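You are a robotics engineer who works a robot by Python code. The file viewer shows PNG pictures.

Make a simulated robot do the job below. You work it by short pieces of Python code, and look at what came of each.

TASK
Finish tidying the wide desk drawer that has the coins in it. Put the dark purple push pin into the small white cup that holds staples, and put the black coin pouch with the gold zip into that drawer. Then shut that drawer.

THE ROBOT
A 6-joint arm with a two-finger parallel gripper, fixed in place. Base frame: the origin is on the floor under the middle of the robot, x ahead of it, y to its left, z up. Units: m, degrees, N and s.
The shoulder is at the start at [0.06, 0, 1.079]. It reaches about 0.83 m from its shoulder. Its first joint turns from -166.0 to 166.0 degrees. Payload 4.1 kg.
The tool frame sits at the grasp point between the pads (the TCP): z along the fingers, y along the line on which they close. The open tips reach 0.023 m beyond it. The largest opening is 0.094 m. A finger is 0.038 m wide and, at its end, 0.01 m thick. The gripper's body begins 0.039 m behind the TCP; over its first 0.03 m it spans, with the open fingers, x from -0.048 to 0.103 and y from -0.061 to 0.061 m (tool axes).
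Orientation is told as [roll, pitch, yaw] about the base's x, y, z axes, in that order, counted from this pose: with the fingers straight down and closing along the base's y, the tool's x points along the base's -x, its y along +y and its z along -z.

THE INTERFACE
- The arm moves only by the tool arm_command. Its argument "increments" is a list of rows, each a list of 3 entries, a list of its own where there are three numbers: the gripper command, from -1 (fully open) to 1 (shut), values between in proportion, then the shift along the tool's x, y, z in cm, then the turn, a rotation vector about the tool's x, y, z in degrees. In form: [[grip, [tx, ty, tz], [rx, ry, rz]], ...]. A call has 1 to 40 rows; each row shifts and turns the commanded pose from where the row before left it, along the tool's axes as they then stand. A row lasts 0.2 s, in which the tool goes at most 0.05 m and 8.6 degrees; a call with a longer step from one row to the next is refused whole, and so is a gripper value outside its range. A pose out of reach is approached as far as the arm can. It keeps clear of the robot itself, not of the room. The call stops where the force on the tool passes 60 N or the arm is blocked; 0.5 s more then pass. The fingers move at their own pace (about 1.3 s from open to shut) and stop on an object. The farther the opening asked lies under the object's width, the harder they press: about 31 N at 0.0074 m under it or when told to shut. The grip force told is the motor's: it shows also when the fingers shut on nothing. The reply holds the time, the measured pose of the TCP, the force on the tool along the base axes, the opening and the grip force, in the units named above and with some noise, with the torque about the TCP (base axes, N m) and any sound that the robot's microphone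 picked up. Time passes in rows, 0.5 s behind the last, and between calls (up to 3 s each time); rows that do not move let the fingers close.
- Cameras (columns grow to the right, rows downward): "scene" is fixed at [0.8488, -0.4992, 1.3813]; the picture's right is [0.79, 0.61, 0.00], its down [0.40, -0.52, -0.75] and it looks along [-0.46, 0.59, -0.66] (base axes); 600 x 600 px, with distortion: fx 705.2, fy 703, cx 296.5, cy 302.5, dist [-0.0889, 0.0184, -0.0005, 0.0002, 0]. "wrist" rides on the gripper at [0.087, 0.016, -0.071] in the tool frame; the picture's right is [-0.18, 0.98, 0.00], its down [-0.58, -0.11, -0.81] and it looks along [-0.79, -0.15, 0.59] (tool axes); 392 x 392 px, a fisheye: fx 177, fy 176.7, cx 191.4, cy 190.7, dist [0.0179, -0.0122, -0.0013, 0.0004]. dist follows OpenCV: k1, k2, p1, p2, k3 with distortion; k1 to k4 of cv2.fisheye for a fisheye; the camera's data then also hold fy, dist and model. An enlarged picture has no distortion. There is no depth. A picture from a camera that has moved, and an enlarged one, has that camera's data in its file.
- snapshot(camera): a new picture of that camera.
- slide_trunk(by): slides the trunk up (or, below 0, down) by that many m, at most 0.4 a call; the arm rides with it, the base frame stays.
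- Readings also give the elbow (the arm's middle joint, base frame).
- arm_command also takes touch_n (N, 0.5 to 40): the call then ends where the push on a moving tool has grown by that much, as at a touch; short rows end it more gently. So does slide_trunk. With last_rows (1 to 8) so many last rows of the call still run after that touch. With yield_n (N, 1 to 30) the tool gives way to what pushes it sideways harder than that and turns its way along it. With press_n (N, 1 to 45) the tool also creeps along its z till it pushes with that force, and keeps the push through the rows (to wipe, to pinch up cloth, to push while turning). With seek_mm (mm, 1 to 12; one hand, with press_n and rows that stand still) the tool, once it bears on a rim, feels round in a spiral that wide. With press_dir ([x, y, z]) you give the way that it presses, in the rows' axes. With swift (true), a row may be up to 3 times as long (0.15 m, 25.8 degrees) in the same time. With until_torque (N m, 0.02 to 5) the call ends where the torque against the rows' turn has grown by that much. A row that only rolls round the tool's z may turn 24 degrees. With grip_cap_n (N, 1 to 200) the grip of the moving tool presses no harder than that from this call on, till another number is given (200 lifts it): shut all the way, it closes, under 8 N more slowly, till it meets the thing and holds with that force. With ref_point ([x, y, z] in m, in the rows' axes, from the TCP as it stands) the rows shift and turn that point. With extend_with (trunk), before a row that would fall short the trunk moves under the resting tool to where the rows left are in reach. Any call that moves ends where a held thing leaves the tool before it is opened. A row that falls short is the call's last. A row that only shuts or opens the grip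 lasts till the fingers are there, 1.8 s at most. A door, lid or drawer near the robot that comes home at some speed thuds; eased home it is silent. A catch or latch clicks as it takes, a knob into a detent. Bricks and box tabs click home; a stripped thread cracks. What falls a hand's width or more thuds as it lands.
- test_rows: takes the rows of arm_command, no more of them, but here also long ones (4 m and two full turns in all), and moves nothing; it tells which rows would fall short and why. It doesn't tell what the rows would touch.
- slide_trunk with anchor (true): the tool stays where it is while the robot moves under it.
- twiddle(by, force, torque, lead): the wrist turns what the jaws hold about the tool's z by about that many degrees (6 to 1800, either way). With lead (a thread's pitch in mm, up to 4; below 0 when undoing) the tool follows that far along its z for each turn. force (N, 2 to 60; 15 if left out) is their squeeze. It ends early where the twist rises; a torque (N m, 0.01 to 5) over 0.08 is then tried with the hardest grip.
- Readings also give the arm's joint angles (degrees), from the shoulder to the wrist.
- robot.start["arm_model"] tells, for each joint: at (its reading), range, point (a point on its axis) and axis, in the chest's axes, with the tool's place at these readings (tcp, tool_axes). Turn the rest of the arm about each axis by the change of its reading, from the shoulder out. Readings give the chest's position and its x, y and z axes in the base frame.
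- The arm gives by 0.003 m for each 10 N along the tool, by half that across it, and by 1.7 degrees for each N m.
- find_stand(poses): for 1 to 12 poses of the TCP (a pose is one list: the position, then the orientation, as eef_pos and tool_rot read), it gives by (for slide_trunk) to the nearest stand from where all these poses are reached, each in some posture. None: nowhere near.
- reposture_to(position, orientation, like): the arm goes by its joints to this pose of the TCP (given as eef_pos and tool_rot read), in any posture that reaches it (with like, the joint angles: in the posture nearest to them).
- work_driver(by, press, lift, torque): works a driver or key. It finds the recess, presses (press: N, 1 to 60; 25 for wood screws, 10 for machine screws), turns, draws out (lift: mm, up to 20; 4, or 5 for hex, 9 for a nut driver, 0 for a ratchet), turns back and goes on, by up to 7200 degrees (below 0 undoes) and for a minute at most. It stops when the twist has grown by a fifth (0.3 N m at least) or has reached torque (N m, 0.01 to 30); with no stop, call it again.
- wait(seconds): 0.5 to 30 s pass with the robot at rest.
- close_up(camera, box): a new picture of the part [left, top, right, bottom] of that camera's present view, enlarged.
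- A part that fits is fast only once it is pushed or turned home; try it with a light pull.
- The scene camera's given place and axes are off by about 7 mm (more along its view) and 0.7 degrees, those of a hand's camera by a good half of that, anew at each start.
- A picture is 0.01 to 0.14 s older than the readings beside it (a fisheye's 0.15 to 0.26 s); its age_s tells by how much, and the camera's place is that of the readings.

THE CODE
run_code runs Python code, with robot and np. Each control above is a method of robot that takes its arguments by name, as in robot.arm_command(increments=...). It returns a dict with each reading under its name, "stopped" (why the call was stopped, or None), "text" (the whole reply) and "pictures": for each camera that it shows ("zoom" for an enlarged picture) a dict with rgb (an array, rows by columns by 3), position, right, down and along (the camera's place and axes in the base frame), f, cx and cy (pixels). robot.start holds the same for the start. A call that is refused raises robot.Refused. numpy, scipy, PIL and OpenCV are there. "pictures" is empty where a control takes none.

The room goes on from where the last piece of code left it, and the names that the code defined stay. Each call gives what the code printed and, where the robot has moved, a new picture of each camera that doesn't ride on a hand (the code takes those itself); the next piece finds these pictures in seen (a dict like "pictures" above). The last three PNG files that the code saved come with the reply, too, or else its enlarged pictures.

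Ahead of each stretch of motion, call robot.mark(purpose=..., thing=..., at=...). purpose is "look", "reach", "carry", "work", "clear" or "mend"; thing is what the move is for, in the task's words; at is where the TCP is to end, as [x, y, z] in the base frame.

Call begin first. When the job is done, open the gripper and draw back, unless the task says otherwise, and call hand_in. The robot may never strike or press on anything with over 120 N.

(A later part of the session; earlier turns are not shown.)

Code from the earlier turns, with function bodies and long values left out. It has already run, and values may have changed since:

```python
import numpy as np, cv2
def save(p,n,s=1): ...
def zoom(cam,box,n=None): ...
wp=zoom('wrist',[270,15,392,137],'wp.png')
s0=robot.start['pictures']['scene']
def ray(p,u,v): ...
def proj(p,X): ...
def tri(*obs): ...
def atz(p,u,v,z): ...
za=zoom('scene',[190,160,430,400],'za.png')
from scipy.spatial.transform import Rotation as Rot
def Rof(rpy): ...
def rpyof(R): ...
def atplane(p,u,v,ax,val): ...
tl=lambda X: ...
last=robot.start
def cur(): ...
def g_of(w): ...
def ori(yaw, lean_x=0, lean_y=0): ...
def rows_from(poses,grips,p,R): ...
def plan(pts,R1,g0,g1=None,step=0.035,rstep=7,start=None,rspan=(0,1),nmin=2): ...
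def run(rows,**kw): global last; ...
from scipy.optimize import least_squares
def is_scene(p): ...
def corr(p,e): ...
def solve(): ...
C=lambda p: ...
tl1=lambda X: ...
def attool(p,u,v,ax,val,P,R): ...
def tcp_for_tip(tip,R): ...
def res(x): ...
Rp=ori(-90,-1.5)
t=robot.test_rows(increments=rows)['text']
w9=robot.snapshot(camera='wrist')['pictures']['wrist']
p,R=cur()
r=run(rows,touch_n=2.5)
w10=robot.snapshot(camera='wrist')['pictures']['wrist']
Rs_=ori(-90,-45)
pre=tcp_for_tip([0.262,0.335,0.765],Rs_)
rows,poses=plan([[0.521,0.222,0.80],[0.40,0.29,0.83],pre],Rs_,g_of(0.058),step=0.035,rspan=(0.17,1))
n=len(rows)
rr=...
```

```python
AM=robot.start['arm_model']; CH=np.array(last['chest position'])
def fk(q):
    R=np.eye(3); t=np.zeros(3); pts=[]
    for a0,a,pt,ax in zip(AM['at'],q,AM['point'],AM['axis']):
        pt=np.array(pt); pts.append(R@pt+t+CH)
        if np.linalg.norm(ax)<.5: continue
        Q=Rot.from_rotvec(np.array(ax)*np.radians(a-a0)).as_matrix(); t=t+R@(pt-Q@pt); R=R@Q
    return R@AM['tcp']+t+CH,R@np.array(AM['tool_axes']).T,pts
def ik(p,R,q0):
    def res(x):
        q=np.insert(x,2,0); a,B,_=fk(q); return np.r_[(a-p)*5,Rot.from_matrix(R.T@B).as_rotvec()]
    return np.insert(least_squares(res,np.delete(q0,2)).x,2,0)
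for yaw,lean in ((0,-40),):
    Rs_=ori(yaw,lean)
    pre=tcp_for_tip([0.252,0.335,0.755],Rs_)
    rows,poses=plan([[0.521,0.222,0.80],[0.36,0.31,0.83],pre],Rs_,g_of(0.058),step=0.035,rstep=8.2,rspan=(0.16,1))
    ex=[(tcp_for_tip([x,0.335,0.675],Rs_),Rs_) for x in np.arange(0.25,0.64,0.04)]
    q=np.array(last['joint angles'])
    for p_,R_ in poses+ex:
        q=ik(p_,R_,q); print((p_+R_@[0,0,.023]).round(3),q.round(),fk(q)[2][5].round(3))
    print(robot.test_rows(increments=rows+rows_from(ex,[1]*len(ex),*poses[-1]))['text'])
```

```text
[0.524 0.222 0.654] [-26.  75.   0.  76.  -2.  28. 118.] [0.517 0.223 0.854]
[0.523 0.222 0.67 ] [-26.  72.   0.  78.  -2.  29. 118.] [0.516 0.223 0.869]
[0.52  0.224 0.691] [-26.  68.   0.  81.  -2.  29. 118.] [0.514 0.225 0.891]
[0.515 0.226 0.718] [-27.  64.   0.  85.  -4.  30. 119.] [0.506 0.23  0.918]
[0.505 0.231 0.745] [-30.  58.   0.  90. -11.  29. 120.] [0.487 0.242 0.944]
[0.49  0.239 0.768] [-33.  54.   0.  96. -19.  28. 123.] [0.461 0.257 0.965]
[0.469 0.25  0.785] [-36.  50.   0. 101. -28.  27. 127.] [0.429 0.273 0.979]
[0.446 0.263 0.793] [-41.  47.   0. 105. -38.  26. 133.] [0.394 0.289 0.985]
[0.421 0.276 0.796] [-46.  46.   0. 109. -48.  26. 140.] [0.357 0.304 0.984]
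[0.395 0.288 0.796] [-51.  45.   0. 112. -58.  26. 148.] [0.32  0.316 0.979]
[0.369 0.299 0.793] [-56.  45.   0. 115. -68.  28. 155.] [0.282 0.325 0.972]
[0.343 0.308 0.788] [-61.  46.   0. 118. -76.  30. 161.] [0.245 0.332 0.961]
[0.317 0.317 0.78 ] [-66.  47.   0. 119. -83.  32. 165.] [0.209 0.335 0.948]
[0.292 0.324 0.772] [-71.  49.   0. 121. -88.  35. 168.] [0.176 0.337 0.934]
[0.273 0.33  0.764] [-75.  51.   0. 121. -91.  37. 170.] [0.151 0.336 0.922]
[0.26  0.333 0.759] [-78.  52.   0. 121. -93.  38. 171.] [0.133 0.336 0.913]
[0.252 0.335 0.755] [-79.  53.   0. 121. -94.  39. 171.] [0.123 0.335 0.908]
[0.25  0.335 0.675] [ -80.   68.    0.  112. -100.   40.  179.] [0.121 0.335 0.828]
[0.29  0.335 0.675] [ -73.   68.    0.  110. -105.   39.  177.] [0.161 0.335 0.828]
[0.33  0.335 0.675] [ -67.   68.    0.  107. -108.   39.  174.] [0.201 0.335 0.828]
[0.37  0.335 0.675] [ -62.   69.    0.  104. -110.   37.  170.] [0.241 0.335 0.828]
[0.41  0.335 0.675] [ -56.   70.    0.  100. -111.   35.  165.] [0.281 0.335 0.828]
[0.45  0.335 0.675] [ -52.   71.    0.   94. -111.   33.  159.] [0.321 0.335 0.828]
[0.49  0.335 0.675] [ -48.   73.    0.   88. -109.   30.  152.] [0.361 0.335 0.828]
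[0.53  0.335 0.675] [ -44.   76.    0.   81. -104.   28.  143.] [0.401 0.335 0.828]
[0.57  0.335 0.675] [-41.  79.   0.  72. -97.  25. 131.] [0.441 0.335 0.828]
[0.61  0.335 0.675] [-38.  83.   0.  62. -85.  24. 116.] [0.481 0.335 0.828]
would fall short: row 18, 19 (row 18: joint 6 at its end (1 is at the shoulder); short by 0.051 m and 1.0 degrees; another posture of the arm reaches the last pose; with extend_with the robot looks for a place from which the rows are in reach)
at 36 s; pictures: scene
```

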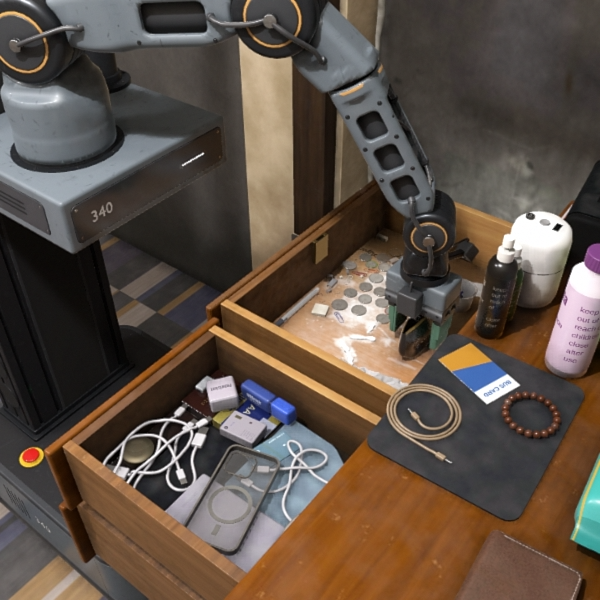

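```python
Rs_=ori(18,-42)
pre=tcp_for_tip([0.25,0.335,0.755],Rs_)
rows,poses=plan([[0.521,0.222,0.80],[0.34,0.32,0.84],pre],Rs_,g_of(0.058),step=0.035,rstep=8.3,rspan=(0.16,1))
n=len(rows); k=next(i for i,(q,Q) in enumerate(poses) if q[2]>0.73)
for i,r_ in enumerate(rows): r_[0]=g_of(0.058*(1-np.clip((i-k)/(n-k-3),0,1)))
ex=[(tcp_for_tip([x,0.335,0.675],Rs_),Rs_) for x in np.arange(0.25,0.66,0.04)]
t=robot.test_rows(increments=rows+rows_from(ex,[1]*len(ex),*poses[-1]))['text']; print(n,t)
print('camera path',np.array([q+Q@[.103,.016,-.05] for q,Q in poses]).round(3)[::2])
assert 'every' in t
robot.mark(purpose='reach',thing='wide desk drawer',at=[float(a) for a in tcp_for_tip([0.27,0.335,0.68],Rs_)])
run(rows)
w11=robot.snapshot(camera='wrist')['pictures']['wrist']; save(w11,'w11.png',2)
s11=zoom('scene',[260,180,500,420],'s11.png')
```

```text
20 every row is in reach
camera path [[0.537 0.326 0.725]
 [0.535 0.326 0.754]
 [0.515 0.334 0.796]
 [0.459 0.349 0.826]
 [0.392 0.363 0.837]
 [0.322 0.37  0.832]
 [0.257 0.367 0.816]
 [0.198 0.354 0.791]
 [0.153 0.336 0.764]
 [0.13  0.322 0.745]]
time: 40.1
eef_pos: [0.2355, 0.3365, 0.7722]
tool_rot: [-15.5, -39.6, 23.5]
ft_force: [0.4, -0.4, -0.4]
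ft_torque: [0.0, -0.02, 0.01]
width: 0.0104
grasp_force: 0.1
joint angles: [-80.4, 53.6, 0.0, 121.1, -93.7, 41.4, 154.1]
elbow: [0.107, 0.2696, 1.2359]
joints allow a turn about the tool's z of: [10.0, -320.0]
trunk travel left (down, up): [-0.509, 0.081]
chest position: [-0.0005, -0.0002, 1.0799]
chest axes: [[1.0, 0.0, -0.0001], [0.0, 1.0, -0.0001], [0.0001, 0.0001, 1.0]]
at 40 s; pictures: scene, w11.png, s11.png
```

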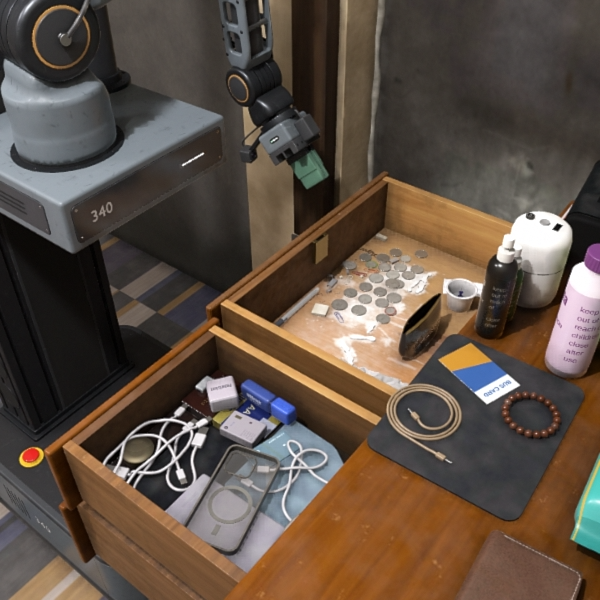

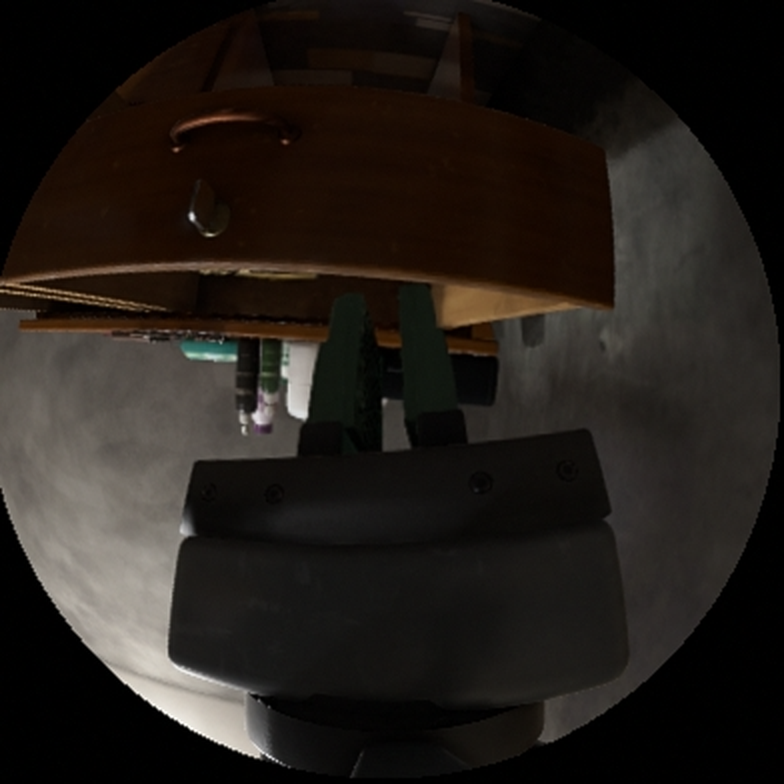

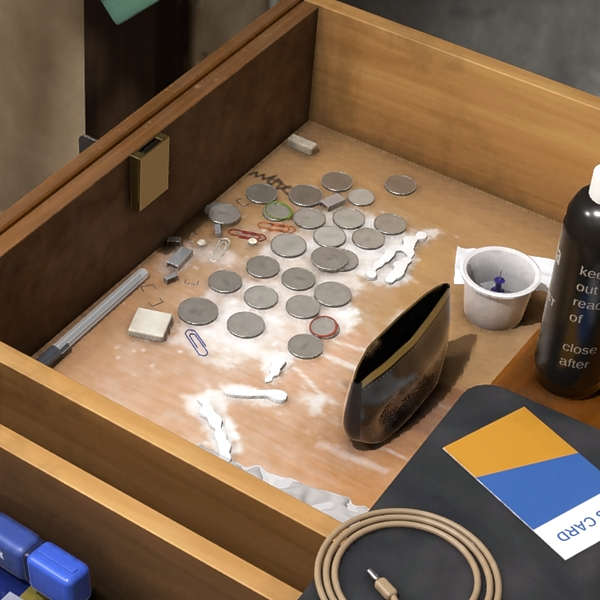

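```python
for n_,(u,v) in dict(h1=(290,135),h2=(180,145),key=(210,218),topL=(612,305),botL=(604,150)).items(): print(n_,atplane(C(w11),u/2,v/2,0,0.296).round(3))
assert atplane(C(w11),145,67,0,0.296)[1]<0.30
T=lambda x,z=0.675: tcp_for_tip([x,0.335,z],Rs_)
rows,poses=plan([T(0.253,0.678),T(0.272)],Rs_,1,step=0.02)
robot.mark(purpose='work',thing='wide desk drawer',at=[float(a) for a in T(0.595)])
steps=[.004,.004,.004,.005,.007,.009,.011]+[.012]*19+[.009,.006]
xs=0.272+np.cumsum(steps); print(xs[-1])
rows+=rows_from([(T(x),Rs_) for x in xs],[1]*len(xs),*poses[-1]); print(len(rows))
r=run(rows)
w12=robot.snapshot(camera='wrist')['pictures']['wrist']; save(w12,'w12.png',2)
s12=zoom('scene',[330,200,570,440],'s12.png')
```

```text
h1 [0.296 0.278 0.645]
h2 [0.296 0.21  0.647]
key [0.296 0.241 0.697]
topL [0.296 0.481 0.72 ]
botL [0.296 0.482 0.606]
0.5590000000000002
34
time: 47.4
eef_pos: [0.542, 0.335, 0.6919]
tool_rot: [-15.4, -39.5, 23.4]
ft_force: [-4.8, 2.5, 0.0]
ft_torque: [0.02, 0.02, 0.05]
width: 0.0
grasp_force: 15.5
joint angles: [-42.5, 77.8, 0.0, 75.9, -103.9, 27.7, 122.2]
elbow: [0.2904, 0.2127, 1.1097]
joints allow a turn about the tool's z of: [50.0, -290.0]
trunk travel left (down, up): [-0.509, 0.081]
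chest position: [-0.0008, -0.0001, 1.0799]
chest axes: [[1.0, 0.0002, 0.0002], [-0.0002, 1.0, -0.0003], [-0.0002, 0.0003, 1.0]]
at 47 s; pictures: scene, w12.png, s12.png
```

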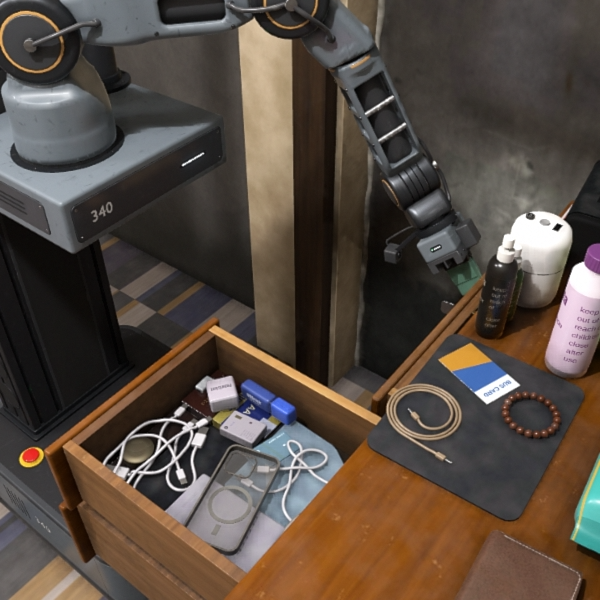

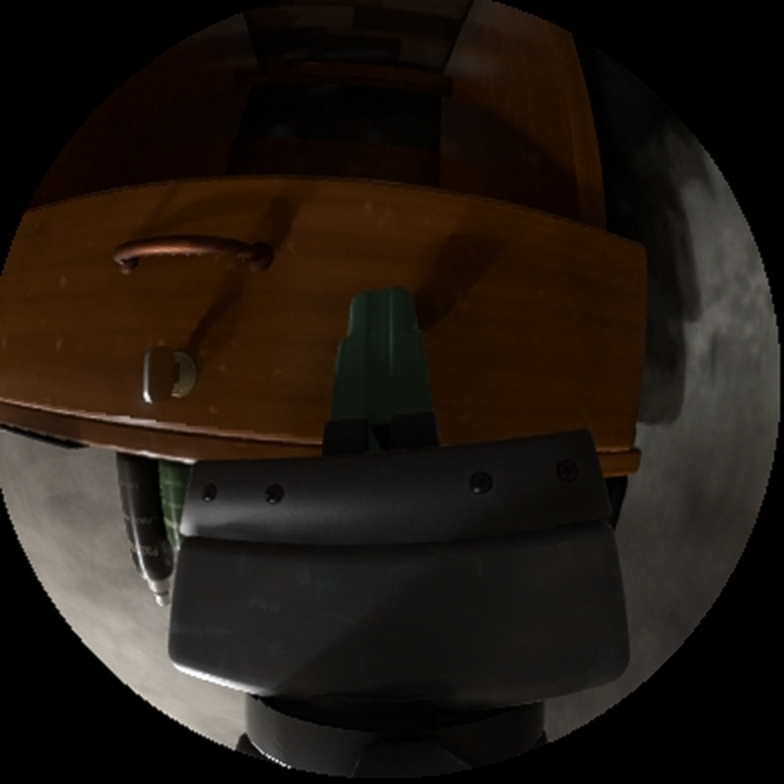

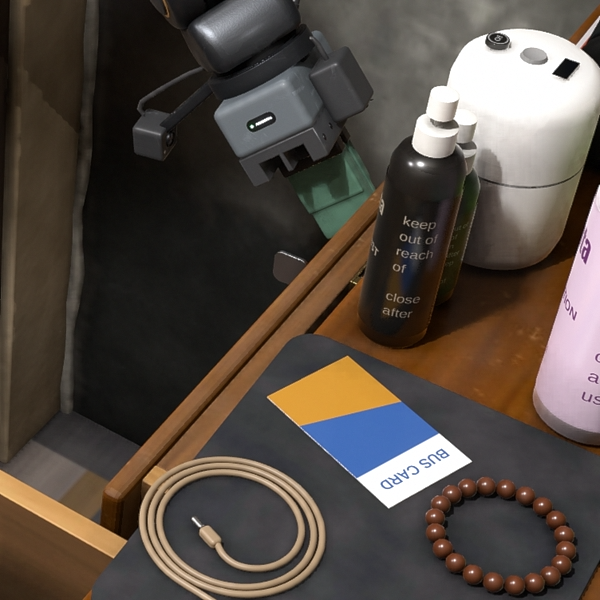

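```python
p,R=cur()
rows=rows_from([(p+[0.004*(i+1),0,0],R) for i in range(14)],[1]*14,p,R)
r=run(rows,touch_n=9)
w13=robot.snapshot(camera='wrist')['pictures']['wrist']; save((255*(w13['rgb']/255)**.6).astype('uint8'),'w13.png',2)
s13=zoom('scene',[330,200,570,440],'s13.png')
print(cur()[0]+cur()[1]@[0,0,.023])
```

```text
time: 50.7
eef_pos: [0.588, 0.3338, 0.6925]
tool_rot: [-15.3, -39.6, 23.1]
ft_force: [-4.5, 0.8, 1.2]
ft_torque: [-0.02, 0.0, 0.05]
width: 0.0
grasp_force: 15.4
joint angles: [-39.2, 82.0, 0.0, 64.9, -93.7, 24.9, 107.7]
elbow: [0.3034, 0.2004, 1.0862]
joints allow a turn about the tool's z of: [60.0, -280.0]
trunk travel left (down, up): [-0.509, 0.081]
chest position: [-0.0007, 0.0, 1.0799]
chest axes: [[1.0, -0.0004, 0.0002], [0.0004, 1.0, -0.0003], [-0.0002, 0.0003, 1.0]]
heard: thud
stopped in row 14: the force on the tool changed by as much as was asked; the commanded pose now lies on the row's line, as far along as the tool got
[0.60338845 0.33376562 0.6754063 ]
at 51 s; pictures: scene, w13.png, s13.png
```

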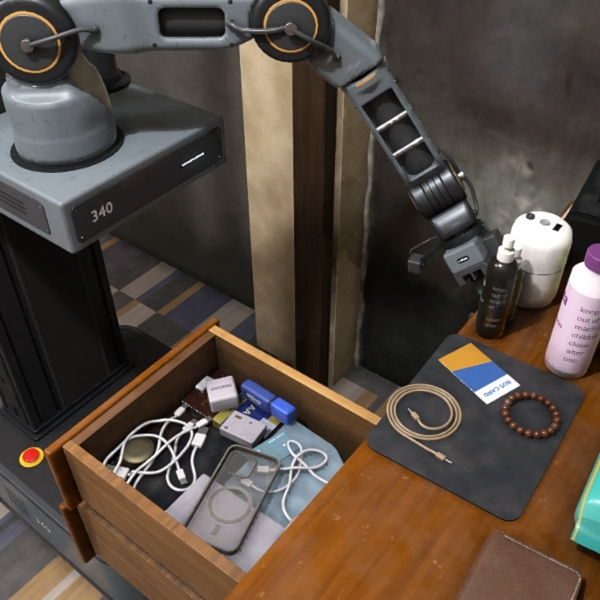

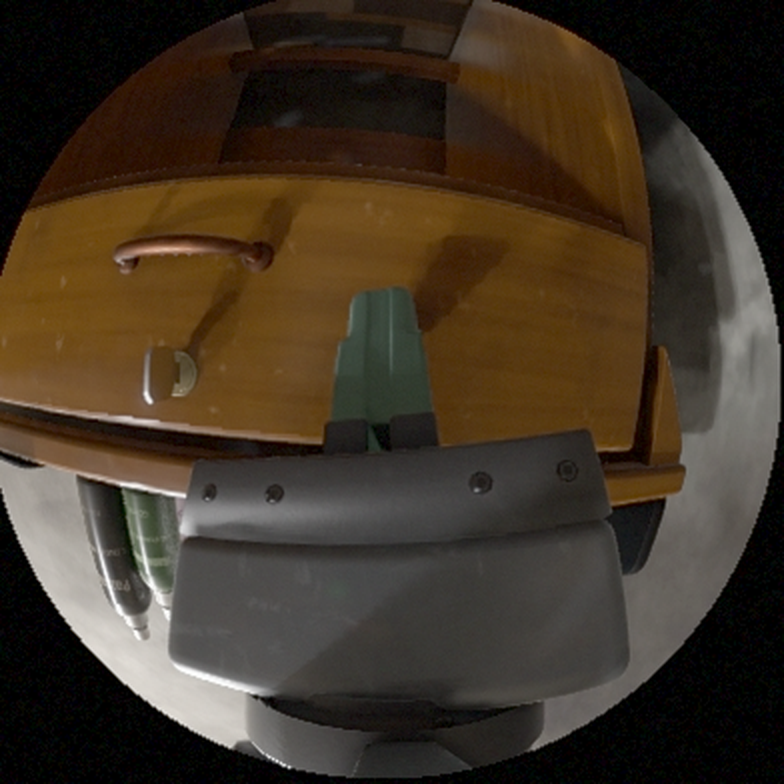

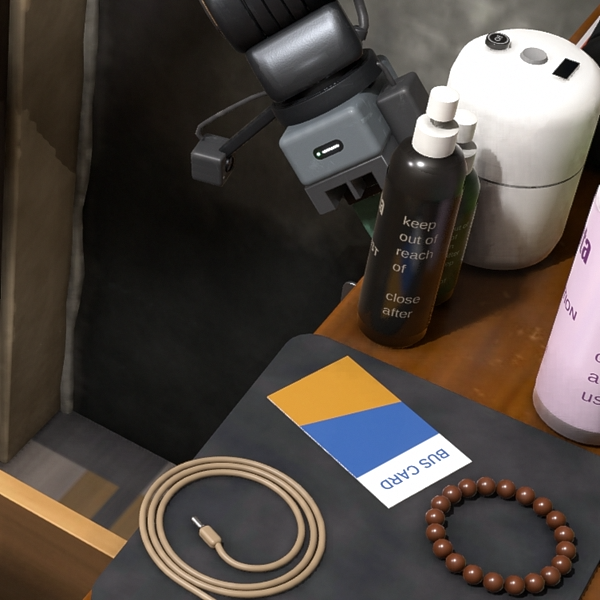

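```python
def br(p): return (255*(p['rgb']/255)**.6).astype('uint8')
a=zoom('wrist',[285,90,345,150]); save(br(a),'a.png',2)
b=zoom('wrist',[290,195,355,260]); save(br(b),'b.png',2)
c=zoom('wrist',[10,175,110,275]); save(br(c),'c.png',2)
```

```text
at 51 s; pictures: a.png, b.png, c.png
```

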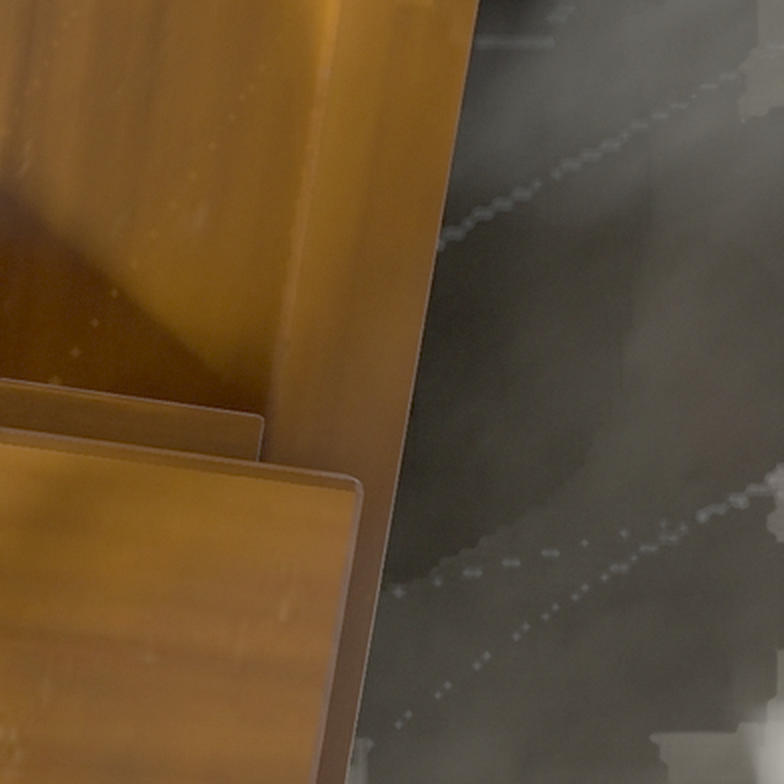

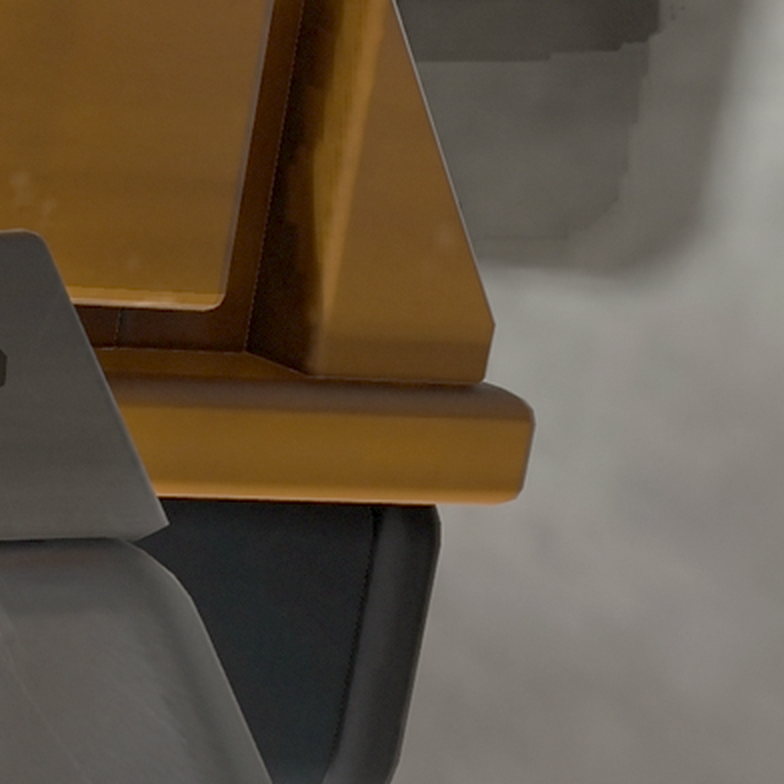

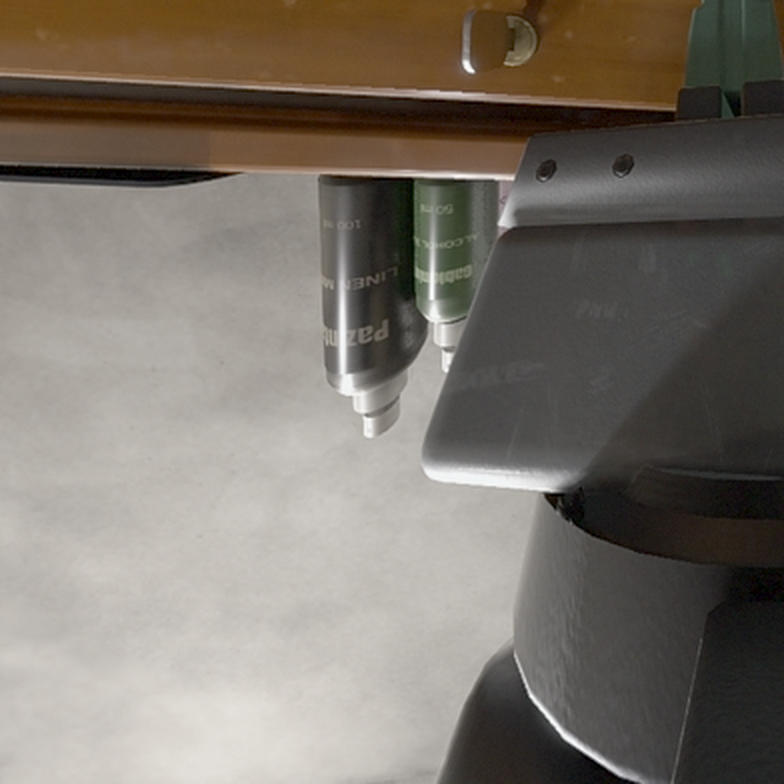

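```python
p,R=cur()
def hit(o1,o2):
    (a1,d1),(a2,d2)=ray(*o1),ray(*o2); s=np.linalg.solve(np.array([d1[:2],-d2[:2]]).T,(a2-a1)[:2]); return (a1+s[0]*d1).round(4)
e=hit((C(w12),606/2,215/2),(C(a),420/2,350/2)); print('carcass edge',e)
print('carcass edge if y=.49',atplane(C(a),210,175,1,0.49),'front corner',atplane(C(a),362/2,485/2,0,0.619))
if e[0]<0.645:
    end=p+[-0.14,-0.01,0.07]
    robot.mark(purpose='clear',thing='wide desk drawer',at=[float(x) for x in end])
    rows,poses=plan([p+[-0.06,0,0.005],end],R,1,step=0.025)
    for i,r_ in enumerate(rows): r_[0]=1 if i<1 else -1
    run(rows,grip_cap_n=200)
    w14=robot.snapshot(camera='wrist')['pictures']['wrist']; save(br(w14),'w14.png',2)
    u,v=proj(C(w14),[0.625,0.48,0.604])
    a2=zoom('wrist',[int(u-25),int(v-25),int(u+25),int(v+25)]); save(br(a2),'a2.png',2)
```

```text
carcass edge [0.6198 0.4883 0.5703]
carcass edge if y=.49 [0.62132524 0.49       0.58512556] front corner [0.619      0.48092424 0.60835568]
time: 53.2
eef_pos: [0.4498, 0.324, 0.7627]
tool_rot: [-15.1, -39.6, 23.0]
ft_force: [-0.1, -0.2, -0.4]
ft_torque: [0.0, -0.02, -0.02]
width: 0.0933
grasp_force: 0.1
joint angles: [-50.0, 59.7, 0.0, 103.2, -110.6, 33.1, 138.2]
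elbow: [0.2421, 0.221, 1.2068]
joints allow a turn about the tool's z of: [30.0, -310.0]
trunk travel left (down, up): [-0.509, 0.081]
chest position: [-0.0006, -0.0001, 1.0799]
chest axes: [[1.0, 0.0001, 0.0], [-0.0001, 1.0, -0.0002], [0.0, 0.0002, 1.0]]
at 53 s; pictures: scene, w14.png, a2.png
```

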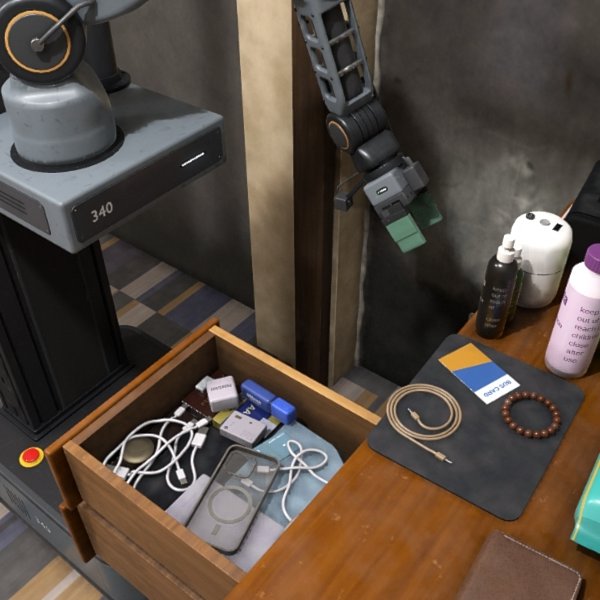

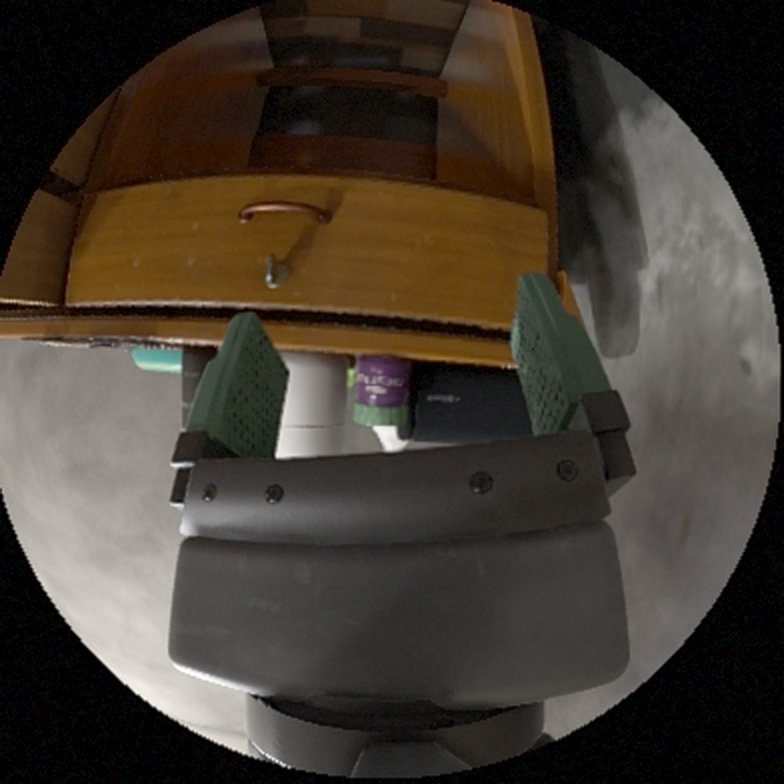

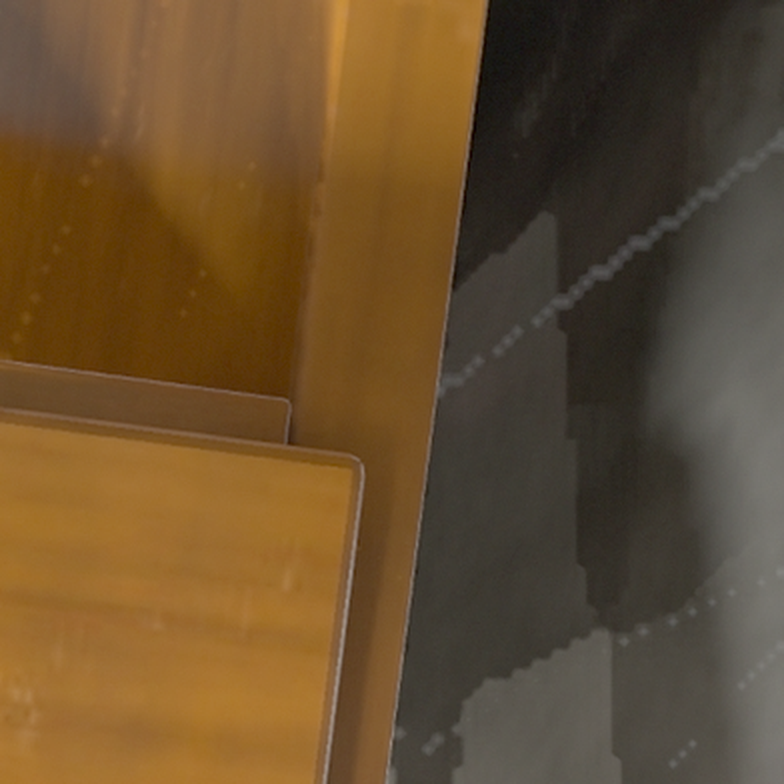

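```python
print('front corner',tri((C(a),362/2,481/2),(C(a2),363/2,458/2)))
print('rail corner',tri((C(a),264/2,416/2),(C(a2),290/2,401/2)))
print('carcass edge',hit((C(a),399/2,481/2),(C(a2),430/2,458/2)))
s=seen['scene']['rgb'].astype(int); d=np.abs(s-s0['rgb'].astype(int)).sum(2); save(np.hstack([s0['rgb'],np.repeat(np.clip(d*2,0,255).astype('uint8')[...,None],3,2)]),'diff.png')
```

```text
front corner (array([0.6198, 0.4818, 0.6071]), [0.0003, 0.0003])
rail corner (array([0.6318, 0.4742, 0.5927]), [0.0, 0.0])
carcass edge [0.6315 0.5015 0.6006]
at 53 s; pictures: diff.png
```

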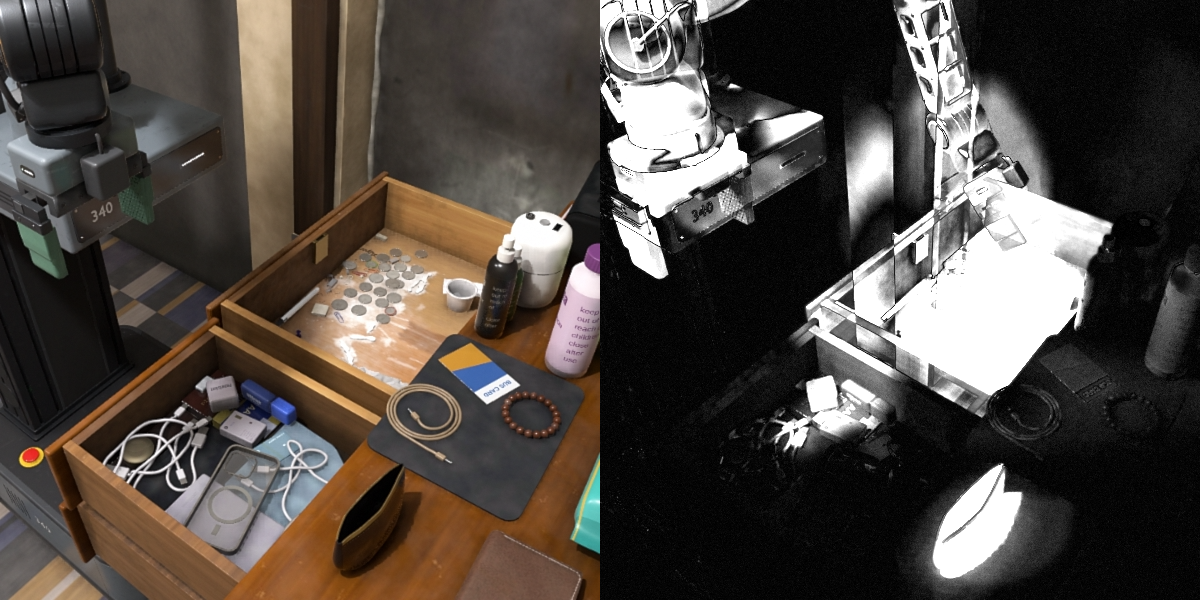

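Request:
hand_in()

```text
Handed in.
```

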